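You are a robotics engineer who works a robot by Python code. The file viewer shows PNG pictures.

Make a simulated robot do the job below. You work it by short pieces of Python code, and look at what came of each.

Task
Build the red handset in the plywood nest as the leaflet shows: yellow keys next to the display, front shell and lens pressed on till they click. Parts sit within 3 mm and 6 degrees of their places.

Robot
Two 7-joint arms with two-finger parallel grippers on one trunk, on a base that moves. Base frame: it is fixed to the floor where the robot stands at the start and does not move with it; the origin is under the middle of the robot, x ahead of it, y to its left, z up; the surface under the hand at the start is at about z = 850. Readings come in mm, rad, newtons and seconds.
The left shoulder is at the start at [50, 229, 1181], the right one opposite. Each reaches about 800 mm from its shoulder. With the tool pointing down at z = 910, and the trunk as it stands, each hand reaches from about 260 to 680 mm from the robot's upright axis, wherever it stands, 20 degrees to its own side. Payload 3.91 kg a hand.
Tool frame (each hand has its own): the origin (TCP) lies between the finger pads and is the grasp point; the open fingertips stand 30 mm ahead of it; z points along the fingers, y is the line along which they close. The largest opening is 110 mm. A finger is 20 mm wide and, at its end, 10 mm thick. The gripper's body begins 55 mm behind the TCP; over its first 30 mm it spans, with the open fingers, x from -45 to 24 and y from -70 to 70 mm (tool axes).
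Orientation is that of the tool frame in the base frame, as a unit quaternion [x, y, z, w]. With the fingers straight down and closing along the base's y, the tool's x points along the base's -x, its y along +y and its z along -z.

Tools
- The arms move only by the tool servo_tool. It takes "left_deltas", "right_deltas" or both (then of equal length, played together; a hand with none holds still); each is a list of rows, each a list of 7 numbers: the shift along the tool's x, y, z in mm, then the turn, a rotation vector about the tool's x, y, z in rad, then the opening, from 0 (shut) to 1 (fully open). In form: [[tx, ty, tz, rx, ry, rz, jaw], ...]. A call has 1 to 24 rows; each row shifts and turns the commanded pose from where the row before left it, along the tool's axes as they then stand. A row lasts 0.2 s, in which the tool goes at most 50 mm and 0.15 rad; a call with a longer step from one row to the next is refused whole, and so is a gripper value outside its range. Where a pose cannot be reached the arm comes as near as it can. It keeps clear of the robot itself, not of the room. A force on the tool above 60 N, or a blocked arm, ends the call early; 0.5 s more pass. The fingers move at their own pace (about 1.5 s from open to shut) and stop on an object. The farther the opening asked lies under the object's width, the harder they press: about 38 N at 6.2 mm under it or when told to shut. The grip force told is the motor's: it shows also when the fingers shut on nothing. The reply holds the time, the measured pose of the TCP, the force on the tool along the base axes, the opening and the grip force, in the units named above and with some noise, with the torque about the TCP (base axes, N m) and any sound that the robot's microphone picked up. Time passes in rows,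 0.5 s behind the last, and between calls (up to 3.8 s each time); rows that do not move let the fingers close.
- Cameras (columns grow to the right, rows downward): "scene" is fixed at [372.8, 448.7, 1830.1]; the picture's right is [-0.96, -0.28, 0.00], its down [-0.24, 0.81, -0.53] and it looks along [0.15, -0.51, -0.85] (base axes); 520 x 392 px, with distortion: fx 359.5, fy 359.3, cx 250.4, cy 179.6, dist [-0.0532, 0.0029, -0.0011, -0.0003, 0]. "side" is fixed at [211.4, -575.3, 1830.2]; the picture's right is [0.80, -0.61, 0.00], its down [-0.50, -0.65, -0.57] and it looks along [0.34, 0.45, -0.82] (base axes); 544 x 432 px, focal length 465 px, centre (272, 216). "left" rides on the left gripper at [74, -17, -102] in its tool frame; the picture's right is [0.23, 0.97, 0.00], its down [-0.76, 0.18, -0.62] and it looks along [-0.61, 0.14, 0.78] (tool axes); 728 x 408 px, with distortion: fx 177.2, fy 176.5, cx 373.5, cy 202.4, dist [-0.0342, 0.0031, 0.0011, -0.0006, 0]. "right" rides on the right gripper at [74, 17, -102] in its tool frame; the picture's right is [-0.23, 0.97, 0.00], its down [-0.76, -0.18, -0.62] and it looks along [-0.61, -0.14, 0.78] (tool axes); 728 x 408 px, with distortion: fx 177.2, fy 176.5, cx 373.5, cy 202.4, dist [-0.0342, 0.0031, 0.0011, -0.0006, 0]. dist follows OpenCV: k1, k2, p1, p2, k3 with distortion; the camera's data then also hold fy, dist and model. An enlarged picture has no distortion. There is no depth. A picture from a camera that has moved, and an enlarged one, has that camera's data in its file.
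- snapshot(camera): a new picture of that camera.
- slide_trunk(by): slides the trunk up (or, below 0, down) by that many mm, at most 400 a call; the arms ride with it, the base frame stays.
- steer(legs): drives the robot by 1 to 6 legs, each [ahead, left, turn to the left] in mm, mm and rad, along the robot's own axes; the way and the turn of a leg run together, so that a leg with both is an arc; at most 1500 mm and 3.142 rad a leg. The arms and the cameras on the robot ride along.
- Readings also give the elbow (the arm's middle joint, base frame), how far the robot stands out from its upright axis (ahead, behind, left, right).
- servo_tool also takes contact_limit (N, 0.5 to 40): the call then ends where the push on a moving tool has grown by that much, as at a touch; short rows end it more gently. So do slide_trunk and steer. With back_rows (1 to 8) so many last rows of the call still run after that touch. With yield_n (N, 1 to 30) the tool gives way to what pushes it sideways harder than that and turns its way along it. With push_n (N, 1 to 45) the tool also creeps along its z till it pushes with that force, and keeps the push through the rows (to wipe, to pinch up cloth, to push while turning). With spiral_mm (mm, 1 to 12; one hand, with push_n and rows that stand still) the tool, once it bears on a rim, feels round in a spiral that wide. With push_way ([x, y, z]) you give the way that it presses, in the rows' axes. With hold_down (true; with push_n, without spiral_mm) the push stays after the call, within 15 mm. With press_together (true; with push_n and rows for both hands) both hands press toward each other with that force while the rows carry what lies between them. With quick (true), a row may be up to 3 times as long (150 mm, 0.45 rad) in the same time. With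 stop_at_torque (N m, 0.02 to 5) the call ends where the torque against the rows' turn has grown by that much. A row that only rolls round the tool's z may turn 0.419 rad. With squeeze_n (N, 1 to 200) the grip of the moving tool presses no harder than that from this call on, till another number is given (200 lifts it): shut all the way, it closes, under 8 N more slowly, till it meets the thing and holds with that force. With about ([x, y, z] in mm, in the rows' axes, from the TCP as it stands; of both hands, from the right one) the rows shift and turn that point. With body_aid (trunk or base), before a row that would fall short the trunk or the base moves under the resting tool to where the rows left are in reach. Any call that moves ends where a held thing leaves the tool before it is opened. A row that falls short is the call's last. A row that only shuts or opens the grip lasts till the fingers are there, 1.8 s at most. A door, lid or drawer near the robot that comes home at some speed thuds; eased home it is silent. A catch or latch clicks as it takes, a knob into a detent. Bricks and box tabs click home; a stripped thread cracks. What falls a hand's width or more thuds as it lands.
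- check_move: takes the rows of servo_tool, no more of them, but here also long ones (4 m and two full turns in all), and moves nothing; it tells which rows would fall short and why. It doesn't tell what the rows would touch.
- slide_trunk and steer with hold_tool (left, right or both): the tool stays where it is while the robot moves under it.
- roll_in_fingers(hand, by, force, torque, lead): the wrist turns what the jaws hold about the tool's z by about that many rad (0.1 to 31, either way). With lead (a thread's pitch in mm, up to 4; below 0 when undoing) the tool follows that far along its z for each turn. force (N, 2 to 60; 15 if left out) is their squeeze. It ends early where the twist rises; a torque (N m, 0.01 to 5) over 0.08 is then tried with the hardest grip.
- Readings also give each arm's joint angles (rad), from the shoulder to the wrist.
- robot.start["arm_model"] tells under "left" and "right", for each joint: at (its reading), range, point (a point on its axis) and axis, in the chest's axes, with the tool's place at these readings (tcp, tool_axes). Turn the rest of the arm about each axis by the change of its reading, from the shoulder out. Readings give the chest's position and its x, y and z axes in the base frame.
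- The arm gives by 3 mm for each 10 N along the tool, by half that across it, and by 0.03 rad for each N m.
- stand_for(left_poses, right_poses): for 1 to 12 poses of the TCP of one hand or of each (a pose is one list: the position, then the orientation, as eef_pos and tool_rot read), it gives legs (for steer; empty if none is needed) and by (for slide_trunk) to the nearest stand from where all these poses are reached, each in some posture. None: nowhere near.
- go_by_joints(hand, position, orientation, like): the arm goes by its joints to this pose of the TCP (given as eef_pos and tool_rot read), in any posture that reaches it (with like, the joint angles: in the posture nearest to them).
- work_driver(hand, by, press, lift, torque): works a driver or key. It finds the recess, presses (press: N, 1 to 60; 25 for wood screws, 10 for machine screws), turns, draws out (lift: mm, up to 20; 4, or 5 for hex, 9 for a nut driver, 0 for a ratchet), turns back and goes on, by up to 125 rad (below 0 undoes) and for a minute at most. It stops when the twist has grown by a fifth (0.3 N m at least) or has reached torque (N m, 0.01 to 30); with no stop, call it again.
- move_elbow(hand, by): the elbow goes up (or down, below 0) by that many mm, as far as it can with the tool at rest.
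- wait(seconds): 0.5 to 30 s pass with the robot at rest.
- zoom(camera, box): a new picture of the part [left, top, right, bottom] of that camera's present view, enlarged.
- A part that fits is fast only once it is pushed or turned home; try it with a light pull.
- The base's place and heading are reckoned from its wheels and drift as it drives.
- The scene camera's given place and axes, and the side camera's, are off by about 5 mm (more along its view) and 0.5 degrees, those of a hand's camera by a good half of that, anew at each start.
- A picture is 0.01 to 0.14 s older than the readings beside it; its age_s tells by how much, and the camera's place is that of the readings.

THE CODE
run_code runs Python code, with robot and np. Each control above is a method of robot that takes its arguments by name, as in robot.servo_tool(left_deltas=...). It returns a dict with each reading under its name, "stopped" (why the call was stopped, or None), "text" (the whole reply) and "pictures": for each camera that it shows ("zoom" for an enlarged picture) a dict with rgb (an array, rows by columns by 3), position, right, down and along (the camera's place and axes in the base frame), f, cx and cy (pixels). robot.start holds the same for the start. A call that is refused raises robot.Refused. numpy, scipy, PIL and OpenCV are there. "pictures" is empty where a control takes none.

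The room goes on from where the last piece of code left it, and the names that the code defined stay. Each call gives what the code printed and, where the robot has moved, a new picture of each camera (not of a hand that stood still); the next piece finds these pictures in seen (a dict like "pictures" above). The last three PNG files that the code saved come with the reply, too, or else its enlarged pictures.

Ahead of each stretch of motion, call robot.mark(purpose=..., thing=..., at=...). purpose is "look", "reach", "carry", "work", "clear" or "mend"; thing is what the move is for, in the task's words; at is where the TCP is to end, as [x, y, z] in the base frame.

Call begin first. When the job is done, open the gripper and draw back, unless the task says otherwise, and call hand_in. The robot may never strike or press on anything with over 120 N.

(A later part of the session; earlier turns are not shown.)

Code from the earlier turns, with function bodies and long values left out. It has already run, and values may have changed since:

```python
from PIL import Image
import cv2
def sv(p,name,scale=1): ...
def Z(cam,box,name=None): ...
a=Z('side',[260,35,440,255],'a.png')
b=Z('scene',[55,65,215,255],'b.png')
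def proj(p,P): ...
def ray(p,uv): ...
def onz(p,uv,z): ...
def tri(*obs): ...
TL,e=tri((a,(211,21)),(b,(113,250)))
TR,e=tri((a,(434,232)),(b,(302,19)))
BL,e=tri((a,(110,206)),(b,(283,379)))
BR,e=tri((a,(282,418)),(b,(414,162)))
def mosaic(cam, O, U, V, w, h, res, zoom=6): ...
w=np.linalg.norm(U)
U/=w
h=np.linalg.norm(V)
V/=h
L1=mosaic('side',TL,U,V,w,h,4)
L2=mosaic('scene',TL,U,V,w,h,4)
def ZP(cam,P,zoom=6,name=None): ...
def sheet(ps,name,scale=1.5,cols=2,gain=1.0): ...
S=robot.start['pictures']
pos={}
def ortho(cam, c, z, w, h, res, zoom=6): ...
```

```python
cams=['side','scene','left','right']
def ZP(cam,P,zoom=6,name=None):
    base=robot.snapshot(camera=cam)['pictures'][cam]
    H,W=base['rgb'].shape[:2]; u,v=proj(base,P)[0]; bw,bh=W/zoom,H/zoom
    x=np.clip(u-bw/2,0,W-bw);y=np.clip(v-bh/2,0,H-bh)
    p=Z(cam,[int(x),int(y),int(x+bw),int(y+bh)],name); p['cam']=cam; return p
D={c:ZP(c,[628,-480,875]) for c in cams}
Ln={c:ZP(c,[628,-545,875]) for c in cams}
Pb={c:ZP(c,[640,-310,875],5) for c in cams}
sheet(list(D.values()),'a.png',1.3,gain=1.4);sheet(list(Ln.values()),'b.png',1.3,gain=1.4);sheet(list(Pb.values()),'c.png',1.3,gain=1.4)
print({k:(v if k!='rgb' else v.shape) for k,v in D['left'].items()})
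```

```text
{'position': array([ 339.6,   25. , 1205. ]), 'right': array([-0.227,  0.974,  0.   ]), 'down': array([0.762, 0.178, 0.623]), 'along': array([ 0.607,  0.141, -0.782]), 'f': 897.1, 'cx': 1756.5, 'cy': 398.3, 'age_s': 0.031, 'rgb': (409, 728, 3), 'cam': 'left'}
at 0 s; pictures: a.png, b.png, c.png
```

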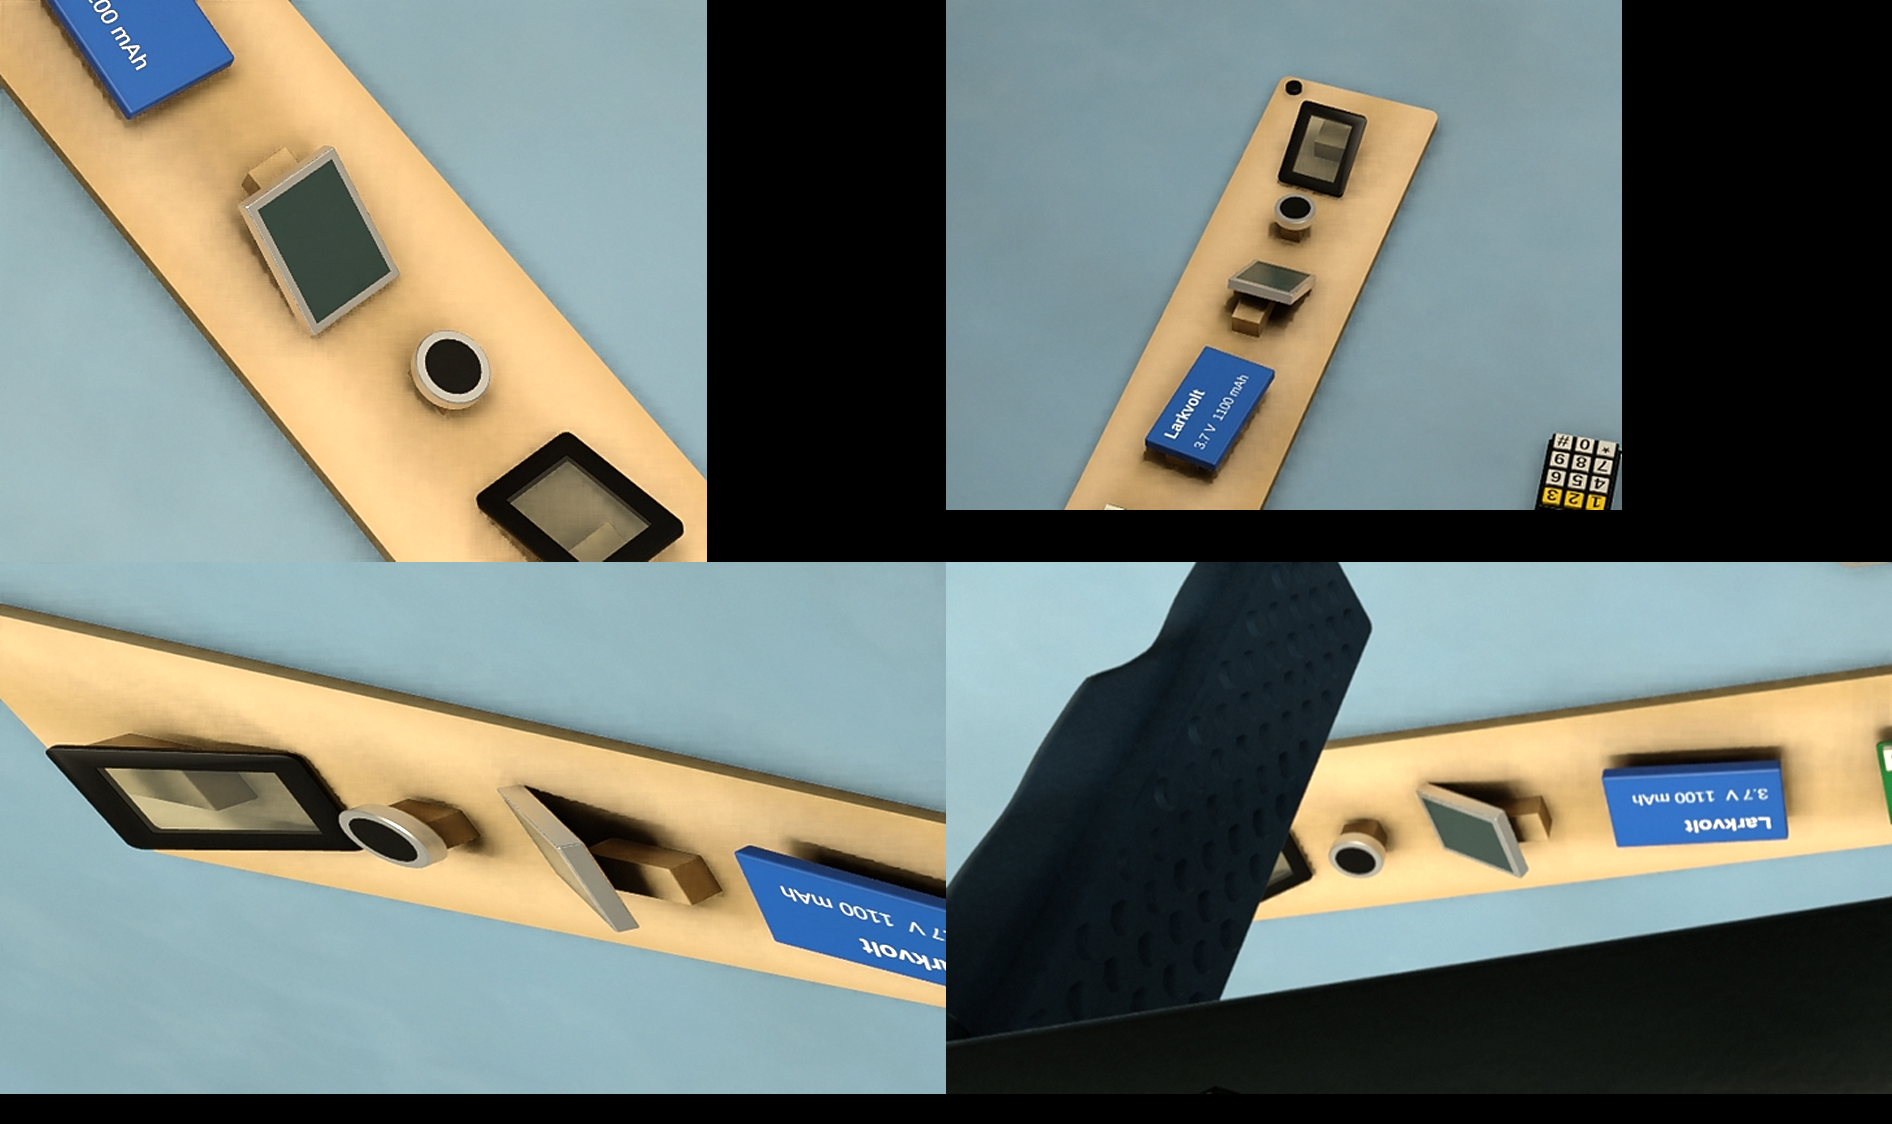

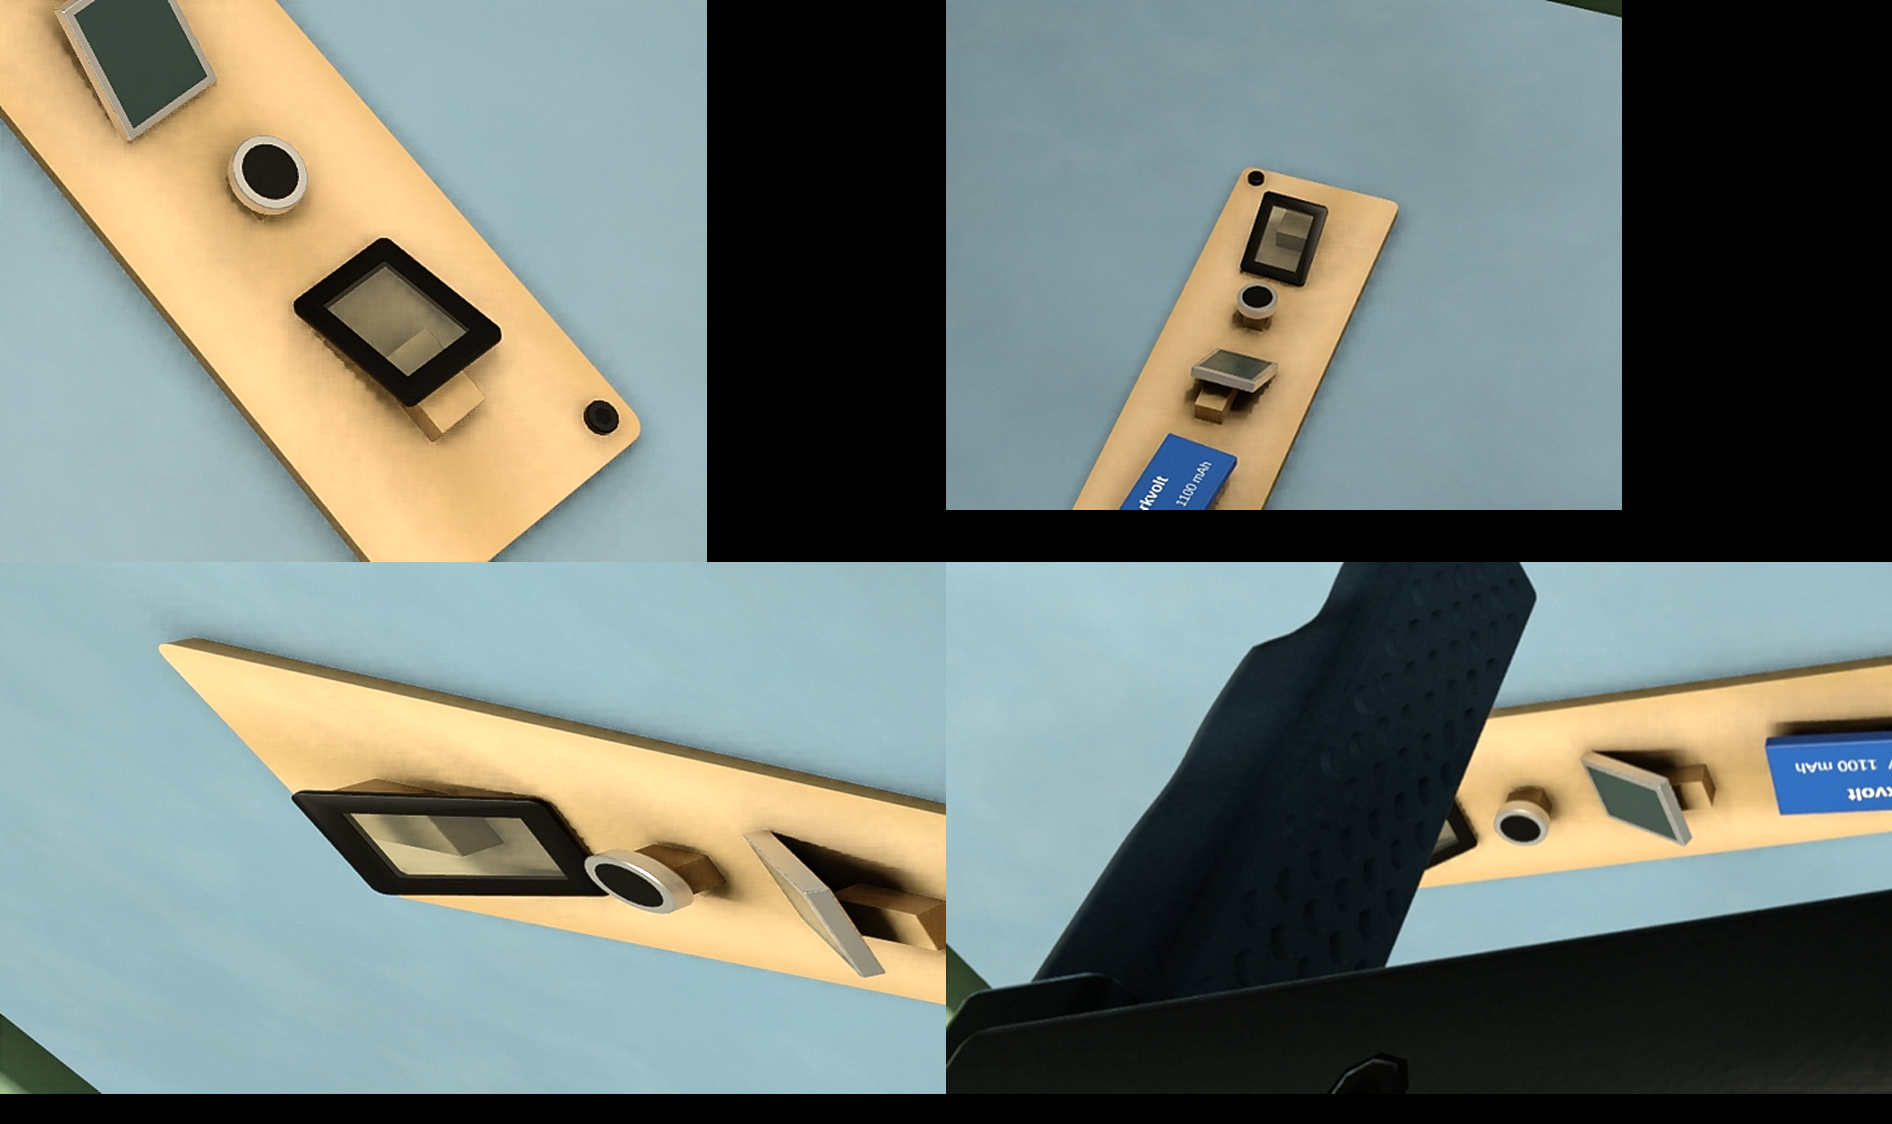

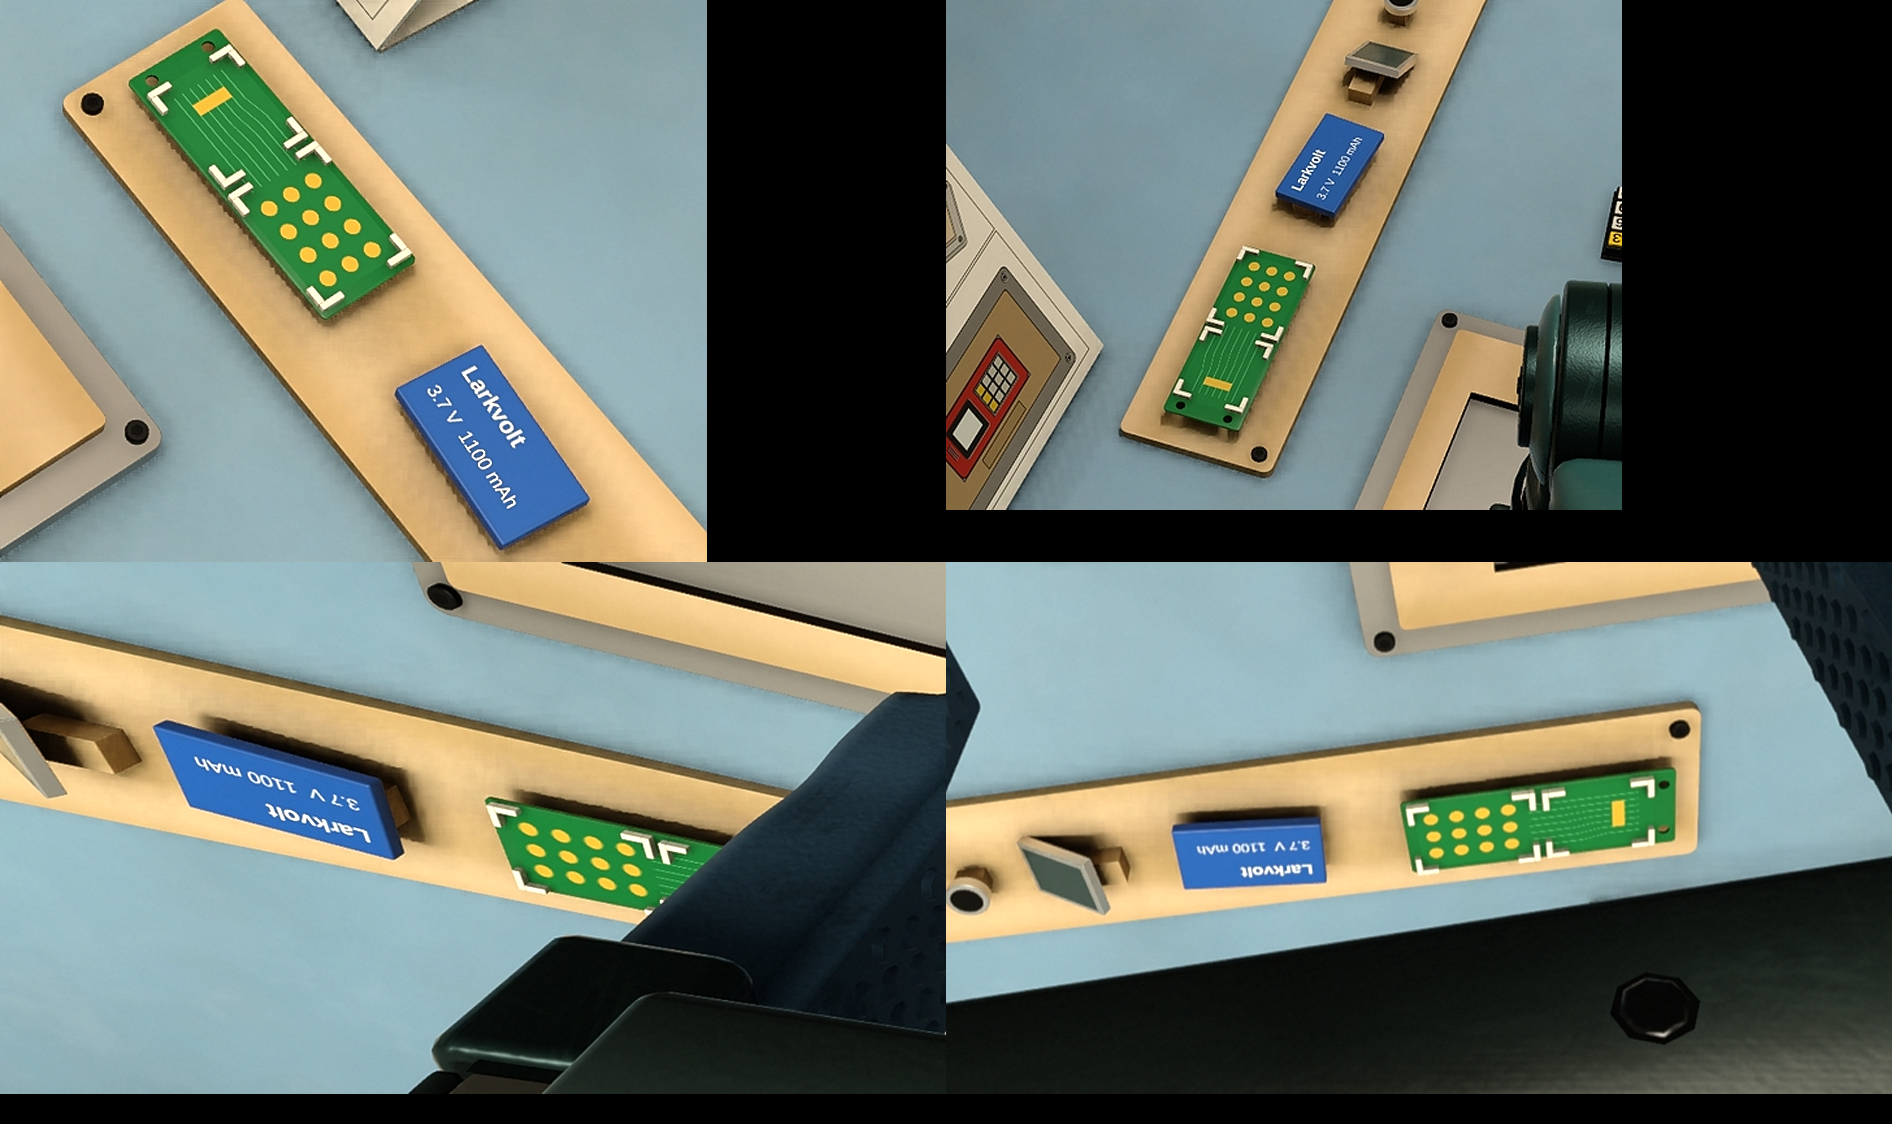

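```python
import time
from scipy.spatial.transform import Rotation as Ro, Slerp
from scipy.optimize import least_squares
from scipy import ndimage as ndi
t=time.time(); r=robot.zoom(camera='left',box=[100,100,221,168]); print(time.time()-t, r.keys(), r['text'])
r=robot.snapshot(camera='left'); print(r.keys(), r['text'])
print(repr(r['pictures']['left']['right'].tolist()),r['pictures']['left']['position'].tolist(),robot.start['left_tool_rot'])
s1=Z('scene',[250,150,520,392]); s2=Z('side',[0,190,300,432])
sheet([s1,s2],'a.png',1.5,gain=2)
```

```text
0.7201230525970459 dict_keys(['stopped', 'text', '5.22 times; it has an f, cx and cy of its own', 'pictures']) 5.22 times; it has an f, cx and cy of its own
dict_keys(['stopped', 'text', 'taken', 'pictures']) taken
[-0.227, 0.9739, 0.0] [339.6, 25.0, 1205.0] [0.0, 1.0, 0.0, 0.0]
at 0 s; pictures: a.png
```

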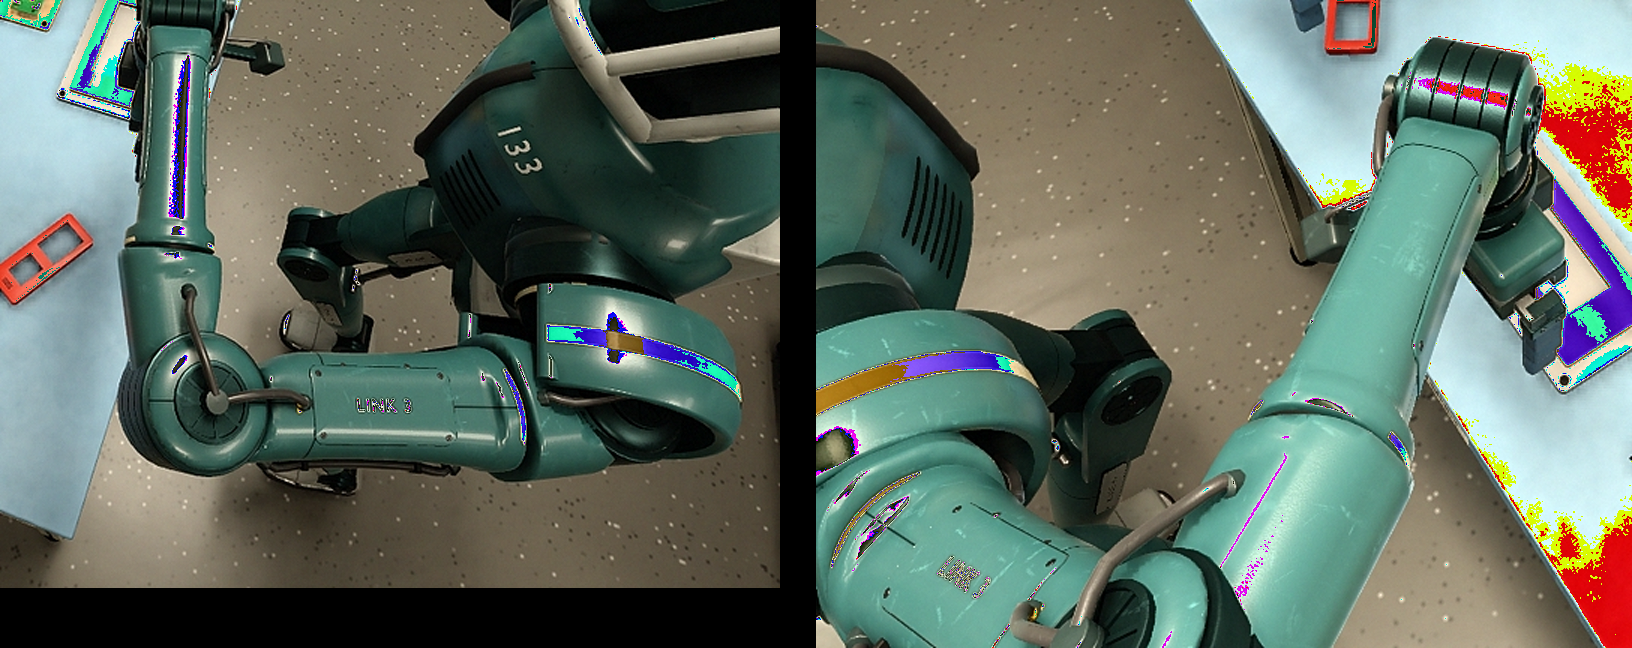

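```python
def sheet(ps,name,scale=1.,cols=2,gain=1.0):
    ims=[np.asarray(p['rgb'] if isinstance(p,dict) else p) for p in ps]
    if scale!=1: ims=[cv2.resize(i,None,fx=scale,fy=scale,interpolation=cv2.INTER_CUBIC if scale>1 else cv2.INTER_AREA) for i in ims]
    H=max(i.shape[0] for i in ims);W=max(i.shape[1] for i in ims);rows=-(-len(ims)//cols)
    o=np.zeros((rows*H,cols*W,3),np.uint8)
    for k,i in enumerate(ims): o[k//cols*H:k//cols*H+i.shape[0],k%cols*W:k%cols*W+i.shape[1]]=np.clip(i*float(gain),0,255)
    Image.fromarray(o).save(name)
CAL={c:np.zeros(6) for c in cams}   # dp (cam axes), drot
ST=dict(robot.start)
def T_(R,p):
    T=np.eye(4);T[:3,:3]=R;T[:3,3]=p;return T
def E6(v): return T_(Ro.from_rotvec(np.array(v[3:6],float)).as_matrix(),v[:3])
def L6(T): return np.r_[T[:3,3],Ro.from_matrix(T[:3,:3]).as_rotvec()]
def ap(T,P): return np.asarray(P,float)@T[:3,:3].T+T[:3,3]
inv=np.linalg.inv
def tool(h,st=None):
    st=st or ST; return T_(Ro.from_quat(st[h+'_tool_rot']).as_matrix(),st[h+'_eef_pos'])
def camT(p):
    R=np.stack([p['right'],p['down'],p['along']],1);u,_,v=np.linalg.svd(R);return T_(u@v,p['position'])
VW={}
class View:
    def __init__(s,name,cam,box=None,pts=None):
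        s.name=name;s.cam=cam;s.base=robot.snapshot(camera=cam)['pictures'][cam];s.T0=camT(s.base);s.tiles={};s.d=np.zeros(6)
        s.st={k:v for k,v in ST.items() if k!='pictures'}; s.W=np.eye(4)
        s.add(box,pts);VW[name]=s
    def add(s,box=None,pts=None,mar=4):
        H,W=s.base['rgb'].shape[:2];bw,bh=int(W/6),int(H/6)
        xs=np.linspace(0,W-bw,7).astype(int);ys=np.linspace(0,H-bh,7).astype(int)
        q=[]
        if pts is not None: q+=list(proj(s.base,ap(s.T0@inv(s.T()),np.atleast_2d(pts))))
        if box is not None: q+=[(x,y) for x in np.arange(box[0],box[2]+1,5) for y in np.arange(box[1],box[3]+1,5)]
        for u,v in q:
            if not(0<=u<W and 0<=v<H): continue
            i=np.argmin(abs(xs+bw/2-u));j=np.argmin(abs(ys+bh/2-v))
            if (i,j) not in s.tiles: s.tiles[i,j]=Z(s.cam,[int(xs[i]),int(ys[j]),int(xs[i]+bw),int(ys[j]+bh)])
    def T(s): return s.W@s.T0@E6(s.d)@E6(CAL[s.cam])
    def n(s,P,T=None):
        q=ap(inv(s.T() if T is None else T),P);return q[...,:2]/np.maximum(q[...,2:],1e-3)
    def sample(s,xy):
        sh=xy.shape[:-1];xy=xy.reshape(-1,2);acc=np.zeros((len(xy),3));wt=np.zeros(len(xy))
        for p in s.tiles.values():
            hh,ww=p['rgb'].shape[:2];u=xy[:,0]*p['f']+p['cx']-PO;v=xy[:,1]*p['f']+p['cy']-PO
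            w=np.clip(np.minimum(np.minimum(u-2,ww-3-u),np.minimum(v-2,hh-3-v)),0,30);m=w>0
            if m.any():
                for c in range(3): acc[m,c]+=w[m]*ndi.map_coordinates(p['rgb'][...,c].astype(np.float32),[v[m],u[m]],order=1)
                wt[m]+=w[m]
        o=acc/np.maximum(wt,1e-9)[:,None];return o.reshape(*sh,3)
    def at(s,P): return s.sample(s.n(P))
    def ray(s,xy):
        T=s.T();d=T[:3,:3]@np.r_[xy,1];return T[:3,3],d/np.linalg.norm(d)
PO=0.5
t=time.time()
View('side0','side',[170,40,480,431]);View('scene0','scene',[60,60,330,345])
View('L0','left',[10,5,560,240]);View('R0','right',[200,5,690,260])
print(time.time()-t,[len(v.tiles) for v in VW.values()])
# pixel-centre convention: compare a 6x tile with a 1.5x zoom
p1=Z('side',[160,130,523,418]); p2=ZP('side',[640,-378,870])
g=np.stack(np.meshgrid(np.arange(-40,40,.25)+640,np.arange(-40,40,.25)-378),-1);P=np.dstack([g,np.full(g.shape[:2],870)])
for po in (0,.5):
    ims=[]
    for p in (p1,p2):
        m=(proj(p,P.reshape(-1,3))-po).reshape(320,320,2).astype(np.float32);ims.append(cv2.GaussianBlur(cv2.remap(p['rgb'][...,0].astype(np.float32),m[...,0],m[...,1],cv2.INTER_CUBIC),(0,0),4))
    print(po,cv2.findTransformECC(ims[0],ims[1],np.eye(2,3,dtype=np.float32),cv2.MOTION_TRANSLATION)[1][:,2]/4)
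```

```text
77.69389820098877 [35, 30, 30, 30]
0 [-0.13  -0.663]
0.5 [-0.151  0.104]
at 0 s; pictures: 282_zoom.png, 283_zoom.png, 285_zoom.png
```

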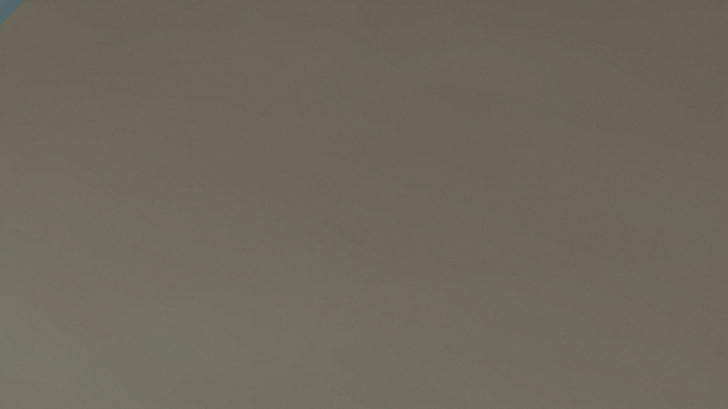

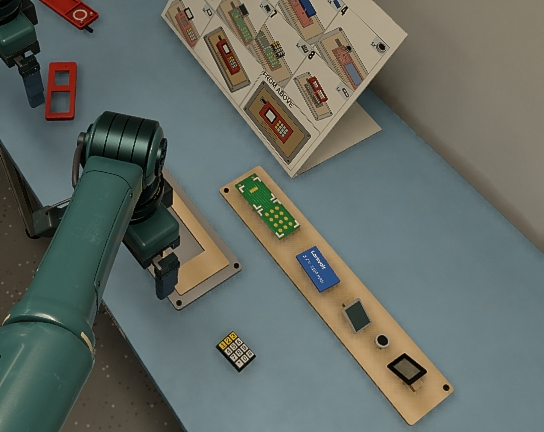

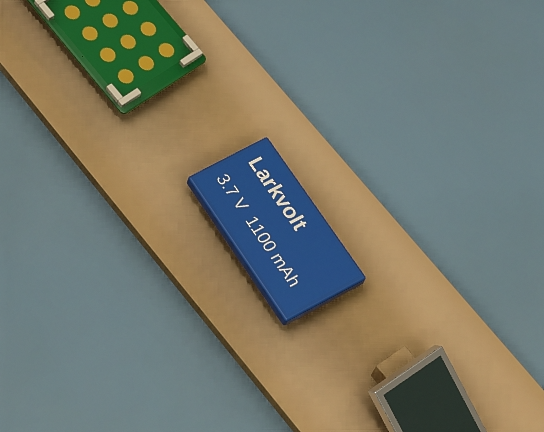

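```python
def grid(F,w,h,res):
    # F: 4x4 frame; picture right = F x, picture up = F y
    u=(np.arange(int(w*res))+.5)/res-w/2; v=h/2-(np.arange(int(h*res))+.5)/res
    uu,vv=np.meshgrid(u,v);return ap(F,np.dstack([uu,vv,0*uu]))
def Fr(p,yaw=-90): return T_(Ro.from_euler('z',yaw,degrees=True).as_matrix(),p)
def triv(obs):
    A=np.zeros((3,3));b=np.zeros(3);rs=[VW[k].ray(xy) for k,xy in obs.items()]
    for o,d in rs: M=np.eye(3)-np.outer(d,d);A+=M;b+=M@o
    X=np.linalg.solve(A,b);return X,np.array([np.linalg.norm(np.cross(X-o,d)) for o,d in rs])
def o2n(k,uv): return VW[k].n(np.array([730-uv[1]/2,400-uv[0]/2,855.]),VW[k].T0)
raw={'conn':(9,dict(side0=(1234,145),scene0=(1273,150),R0=(1253,126))),
'pad11':(4.5,dict(side0=(1328,131),scene0=(1368,135),R0=(1348,110))),
'pad13':(4.5,dict(side0=(1326,171),scene0=(1366,176),R0=(1346,152),L0=(1364,153))),
'pad22':(4.5,dict(side0=(1349,153),scene0=(1389,156),R0=(1369,132),L0=(1388,133))),
'pad41':(4.5,dict(side0=(1395,135),scene0=(1435,138),R0=(1416,115),L0=(1435,114))),
'pad43':(4.5,dict(side0=(1393,175),scene0=(1433,179),R0=(1413,156),L0=(1433,157))),
'lark':(12,dict(side0=(1534,150),scene0=(1585,154),R0=(1561,125),L0=(1591,125))),
'mah':(9,dict(side0=(1578,187),scene0=(1630,191),R0=(1608,163),L0=(1639,164))),
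'k2':(3.5,dict(side0=(1556,524),scene0=(1584,527),R0=(1575,512),L0=(1587,518))),
'k0':(3.5,dict(side0=(1622,520),scene0=(1650,522),R0=(1641,508),L0=(1654,513))),
'grille':(7,dict(side0=(426,356),scene0=(449,365),R0=(440,347),L0=(432,357))),
}
LM={}
for n,(r,o) in raw.items():
    obs={k:o2n(k,uv) for k,uv in o.items()};X,e=triv(obs);LM[n]=dict(X=X,r=r,R=Fr(X)[:3,:3],obs=obs)
def patch(k,l,xy,r,res):
    o,d=VW[k].ray(xy);n=l['R'][:,2];c=o+d*((l['X']-o)@n)/(d@n);F=T_(l['R'],c)
    im=VW[k].at(grid(F,2*r,2*r,res));return (im@np.array(l.get('w',[.7,.3,0]))).astype(np.float32),F
def match(l,k,ref,sr=3,res=8,xy0=None,blur=.35):
    r=l['r'];A,_=patch(ref,l,l['obs'][ref],r,res)
    xy=l['obs'].get(k,VW[k].n(l['X'])) if xy0 is None else xy0
    B,F=patch(k,l,xy,r+sr,res);A=cv2.GaussianBlur(A,(0,0),res*blur);B=cv2.GaussianBlur(B,(0,0),res*blur)
    C=cv2.matchTemplate(B,A,cv2.TM_CCOEFF_NORMED);j,i=np.unravel_index(np.argmax(C),C.shape)
    if not(0<i<C.shape[1]-1 and 0<j<C.shape[0]-1): return xy,0
    di=.5*(C[j,i-1]-C[j,i+1])/(C[j,i-1]-2*C[j,i]+C[j,i+1]);dj=.5*(C[j-1,i]-C[j+1,i])/(C[j-1,i]-2*C[j,i]+C[j+1,i])
    P=ap(F,[(i+di-(C.shape[1]-1)/2)/res,-(j+dj-(C.shape[0]-1)/2)/res,0]);return VW[k].n(P),float(C[j,i])
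for n,o,r in [('hand',dict(R0=(1160,505),L0=(1171,513)),9),('nest',dict(R0=(1228,508),L0=(1240,516)),9)]:
    obs={k:o2n(k,uv) for k,uv in o.items()};X,e=triv(obs);LM[n]=dict(X=X,r=5,R=Fr(X)[:3,:3],obs=obs)
def zn(p,uv): return np.array([(uv[0]-p['cx'])/p['f'],(uv[1]-p['cy'])/p['f']])
def sh2n(Dd,c,uv):
    k=cams.index(c);return zn(Dd[c],((uv[0]-k%2*946)/1.3,(uv[1]-k//2*562)/1.3))
K0=dict(side='side0',scene='scene0',left='L0',right='R0')
obs={K0[c]:sh2n(D,c,uv) for c,uv in dict(side=(453,366),scene=(1295,208),left=(383,839),right=(1355,860)).items()}
X,e=triv(obs);LM['spk']=dict(X=X,r=7,R=Fr(X)[:3,:3],obs=obs)
for it in range(2):
  for n,l in LM.items():
    cs=[]
    for k in l['obs']:
        if k!='R0':
            xy,c=match(l,k,'R0');cs.append(c)
            if c>.6:l['obs'][k]=xy
    l['X'],e=triv(l['obs'])
    if it:print(n,l['X'],e,np.array(cs))
# leaflet
Vn=V-U*(U@V);Vn/=np.linalg.norm(Vn);RL=np.stack([U,-Vn,np.cross(U,-Vn)],1)
for i,(u,v) in enumerate([(30,18),(180,18),(60,250),(360,80),(330,250),(180,245),(160,165)]):
    X=TL+U*u+V*v;l=dict(X=X,r=15,R=RL,obs={'side0':VW['side0'].n(X)})
    for k in ['scene0','R0']:
        xy,c=match(l,k,'side0',sr=10,res=3,blur=.7)
        if c>.8:l['obs'][k]=xy
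    if len(l['obs'])>1: l['X'],e=triv(l['obs']);LM['leaf%d'%i]=l;print(i,l['X'],e)
sheet([VW[k].at(grid(Fr([200,-100,0]),1600,700,.6)) for k in VW],'a.png',gain=2)
```

```text
conn [ 649.28  -226.025  872.416] [1.72  1.04  2.519] [0.995 0.998]
pad11 [ 656.639 -271.707  872.899] [1.379 0.896 1.987] [0.995 0.997]
pad13 [ 637.483 -270.074  871.679] [1.558 0.883 2.728 2.414] [0.971 0.973 0.979]
pad22 [ 647.088 -281.153  871.713] [1.532 0.844 2.591 2.439] [0.994 0.995 0.997]
pad41 [ 655.252 -303.776  871.852] [1.496 0.842 2.326 2.481] [0.993 0.995 0.996]
pad43 [ 635.359 -302.305  871.979] [1.491 0.805 2.385 2.363] [0.959 0.958 0.975]
lark [ 646.353 -372.25   876.362] [1.482 1.033 1.516 2.391] [0.939 0.951 0.987]
mah [ 627.989 -394.446  876.7  ] [1.568 1.055 1.308 2.375] [0.968 0.981 0.984]
k2 [ 466.242 -381.776  867.042] [1.691 1.054 2.655 1.743] [0.977 0.924 0.917]
k0 [ 468.129 -414.011  867.353] [1.748 1.173 2.342 1.78 ] [0.975 0.94  0.971]
grille [549.182 177.463 861.852] [2.52  2.892 5.682 3.313] [0.975 0.983 0.992]
hand [ 472.419 -181.733  862.12 ] [1.731 1.731] [0.993]
nest [ 470.654 -215.138  863.013] [1.641 1.641] [0.99]
spk [ 633.102 -511.105  877.098] [2.15  1.871 2.478 0.243] [0.973 0.971 0.967]
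0 [ 903.565  129.238 1098.937] [1.242 1.242]
1 [ 886.649  -19.896 1099.513] [0.564 0.564]
2 [784.384 111.855 896.348] [3.026 1.991 3.777]
3 [ 834.596 -195.337 1046.993] [0.193 0.193]
4 [ 751.796 -155.404  899.857] [0.132 0.132]
5 [771.276  -6.284 903.569] [0.551 0.551]
6 [814.194   8.796 972.659] [0.651 0.651]
at 0 s; pictures: a.png
```

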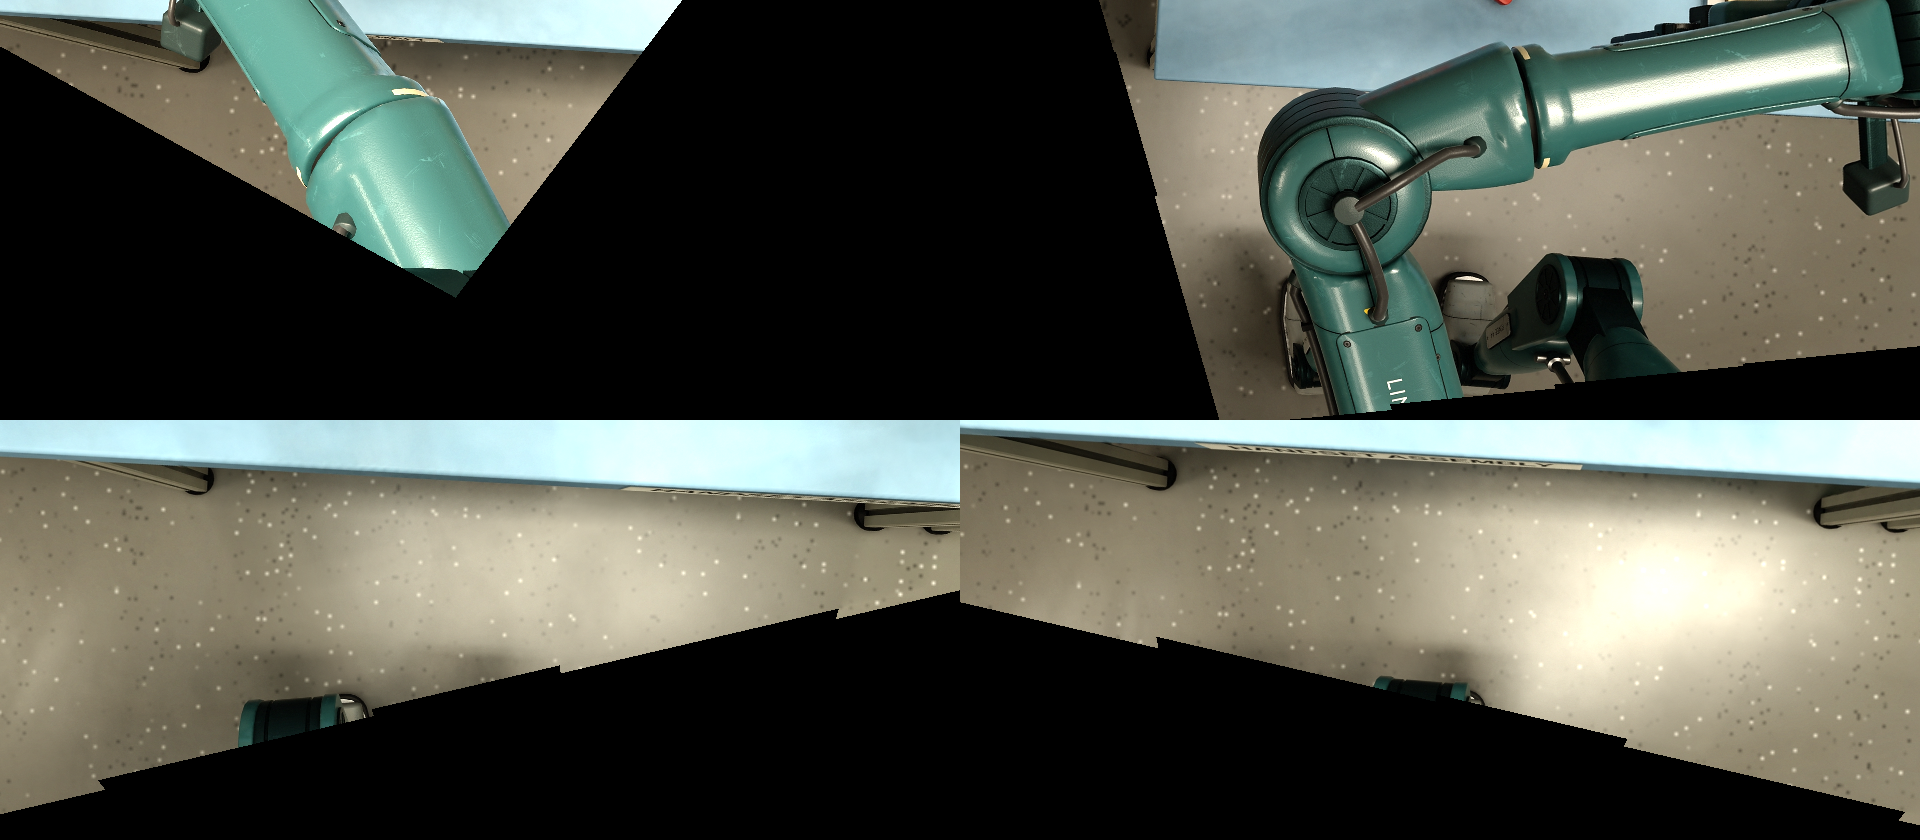

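```python
VW['side0'].add([90,160,200,300])
for x in (330,230,130):
  for y in range(-800,700,130):
    X=np.array([x,y,0.]);l=dict(X=X,r=40,R=Fr(X)[:3,:3],obs={'R0':VW['R0'].n(X)},floor=1)
    if patch('R0',l,l['obs']['R0'],45,.5)[0].min()<15: continue
    for k in ['scene0','L0','side0']:
        xy,c=match(l,k,'R0',sr=30,res=1,blur=2)
        if c>.85:l['obs'][k]=xy
    if len(l['obs'])>2: LM['fl%d_%d'%(x,y)]=l
print([(n,list(l['obs'])) for n,l in LM.items() if 'floor' in l])
EP={}  # view -> epoch (base drift)
EPD={}
TOOLPTS=[] # (view, xy, point in tool frame, sigma)
def bundle(verbose=True):
    names=list(LM);vs=sorted({k for l in LM.values() for k in l['obs']});hv=[k for k in vs if VW[k].cam in('left','right')]
    eps=sorted({EP[k] for k in vs if k in EP})
    x0=np.concatenate([CAL[c] for c in cams]+[VW[k].d for k in hv]+[EPD.get(e,np.zeros(3)) for e in eps]+[LM[n]['X'] for n in names])
    o1=24;o2=o1+6*len(hv);o3=o2+3*len(eps)
    idx={k:[i for i,n in enumerate(names) if k in LM[n]['obs']] for k in vs}
    xy={k:np.array([LM[names[i]]['obs'][k] for i in idx[k]]) for k in vs}
    fl=[i for i,n in enumerate(names) if 'floor' in LM[n]]
    sg=dict(side=.00012,scene=.00015,left=.0004,right=.0004)
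    def setx(x):
        for i,c in enumerate(cams):CAL[c]=x[6*i:6*i+6].copy()
        for i,k in enumerate(hv):VW[k].d=x[o1+6*i:o1+6*i+6].copy()
        for i,e in enumerate(eps):EPD[e]=x[o2+3*i:o2+3*i+3].copy()
        for k,e in EP.items():
            if e in EPD: VW[k].W=E6(np.r_[EPD[e][:2],0,0,0,EPD[e][2]])
        return x[o3:].reshape(-1,3)
    def f(x):
        X=setx(x);r=[((VW[k].n(X[idx[k]])-xy[k])/sg[VW[k].cam]).ravel() for k in vs]
        r=[np.sign(a)*np.sqrt(4*np.log1p(a*a/4)) if rob else a for a in r]
        for c in cams: r.append(CAL[c]/(np.array([4,4,7,.006,.006,.006])*(1 if c in('side','scene') else .55)))
        for k in hv: r.append(VW[k].d/VS)
        for e in eps: r.append(EPD[e]/np.array([20,20,.03]))
        r.append(X[fl,2]/1.)
        return np.concatenate(r)
    for rob in (0,1):
        s=least_squares(f,x0,x_scale='jac',max_nfev=25);x0=s.x
    X=setx(s.x)
    for n,p in zip(names,X):LM[n]['X']=p.copy()
    if verbose:
        sd=np.sqrt(np.diag(np.linalg.pinv(s.jac.T@s.jac)))
        for i,c in enumerate(cams):print(c,CAL[c]*[1,1,1,1e3,1e3,1e3],sd[6*i:6*i+6]*[1,1,1,1e3,1e3,1e3])
        for k in vs:print(k,len(idx[k]),'rms %.2f'%np.sqrt(np.mean(((VW[k].n(X[idx[k]])-xy[k])/sg[VW[k].cam])**2)),VW[k].d*[1,1,1,1e3,1e3,1e3])
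        print(EPD)
VS=np.array([.3,.3,.3,.001,.001,.001])
bundle()
for n,l in LM.items():
    if 'floor' not in l: print(n,l['X'],triv(l['obs'])[1])
ims=[]
for k,h in(('L0','left'),('R0','right')):
    Tt=tool(h,VW[k].st);print(inv(Tt)@VW[k].T0)
    for sgn in(-1,1):
        F=Tt@T_(np.array([[1,0,0],[0,0,1],[0,-1,0.]]),[0,55*sgn,5]);im=np.clip(VW[k].at(grid(F,40,70,10))*2.5,0,255).astype(np.uint8).copy()
        cv2.rectangle(im,(100,0),(300,600),(255,255,0),1);cv2.line(im,(200,0),(200,700),(255,255,0),1);ims.append(im)
sheet(ims,'a.png',cols=4)
```

```text
[('fl330_500', ['R0', 'L0', 'side0']), ('fl330_630', ['R0', 'L0', 'side0'])]
side [ 1.246 -1.403 -4.02  -2.254  1.233 -7.725] [2.07  1.997 3.239 1.913 1.958 1.998]
scene [-3.234 -3.898 -2.227 -4.962 -0.729 -1.397] [2.315 2.    3.377 1.938 2.125 2.06 ]
left [-1.132 -0.447  4.065 -0.372 -1.651  1.325] [1.575 1.439 2.133 2.09  2.048 2.007]
right [ 1.136 -2.223 -4.263 -1.537  0.663 -2.173] [1.566 1.438 2.139 2.07  2.013 1.992]
L0 14 rms 0.21 [-0.021 -0.008  0.025 -0.034 -0.152  0.122]
R0 17 rms 0.17 [ 0.021 -0.041 -0.026 -0.142  0.06  -0.2  ]
scene0 19 rms 0.19 [0. 0. 0. 0. 0. 0.]
side0 21 rms 0.15 [0. 0. 0. 0. 0. 0.]
{}
conn [ 654.143 -225.044  866.869] [0.023 0.016 0.032]
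pad11 [ 662.016 -271.336  866.967] [0.018 0.009 0.021]
pad13 [ 641.516 -270.395  867.009] [0.035 0.074 0.006 0.073]
pad22 [ 651.265 -281.577  867.011] [0.021 0.035 0.032 0.005]
pad41 [ 659.648 -304.451  867.029] [0.014 0.014 0.018 0.011]
pad43 [ 639.618 -303.029  867.045] [0.017 0.023 0.029 0.027]
lark [ 651.129 -373.852  871.115] [0.056 0.092 0.056 0.093]
mah [ 632.765 -396.459  871.179] [0.013 0.016 0.011 0.004]
k2 [ 469.402 -384.393  860.377] [0.03  0.077 0.061 0.039]
k0 [ 471.441 -417.16   860.495] [0.03  0.026 0.03  0.018]
grille [550.046 178.74  859.579] [0.038 0.021 0.01  0.018]
hand [ 470.908 -179.463  863.422] [0.004 0.004]
nest [ 469.464 -212.89   863.578] [0.007 0.007]
spk [ 638.371 -514.741  871.235] [0.043 0.051 0.058 0.026]
leaf0 [ 907.036  131.763 1097.98 ] [0.008 0.008]
leaf1 [ 890.828  -17.848 1098.318] [0.009 0.009]
leaf2 [786.735 115.446 894.472] [0.048 0.007 0.052]
leaf3 [ 839.936 -194.338 1044.539] [0.014 0.014]
leaf4 [ 757.234 -154.968  895.068] [0.08 0.08]
leaf5 [776.115  -4.937 899.149] [0.008 0.008]
leaf6 [818.785  10.468 969.503] [0.018 0.018]
[[   0.227   -0.762   -0.607   73.8  ]
 [   0.974    0.178    0.141  -15.7  ]
 [   0.      -0.623    0.782 -102.3  ]
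 [   0.       0.       0.       1.   ]]
[[  -0.227   -0.762   -0.607   73.1  ]
 [   0.974   -0.178   -0.141   16.5  ]
 [  -0.      -0.623    0.782 -103.4  ]
 [   0.       0.       0.       1.   ]]
at 0 s; pictures: a.png
```

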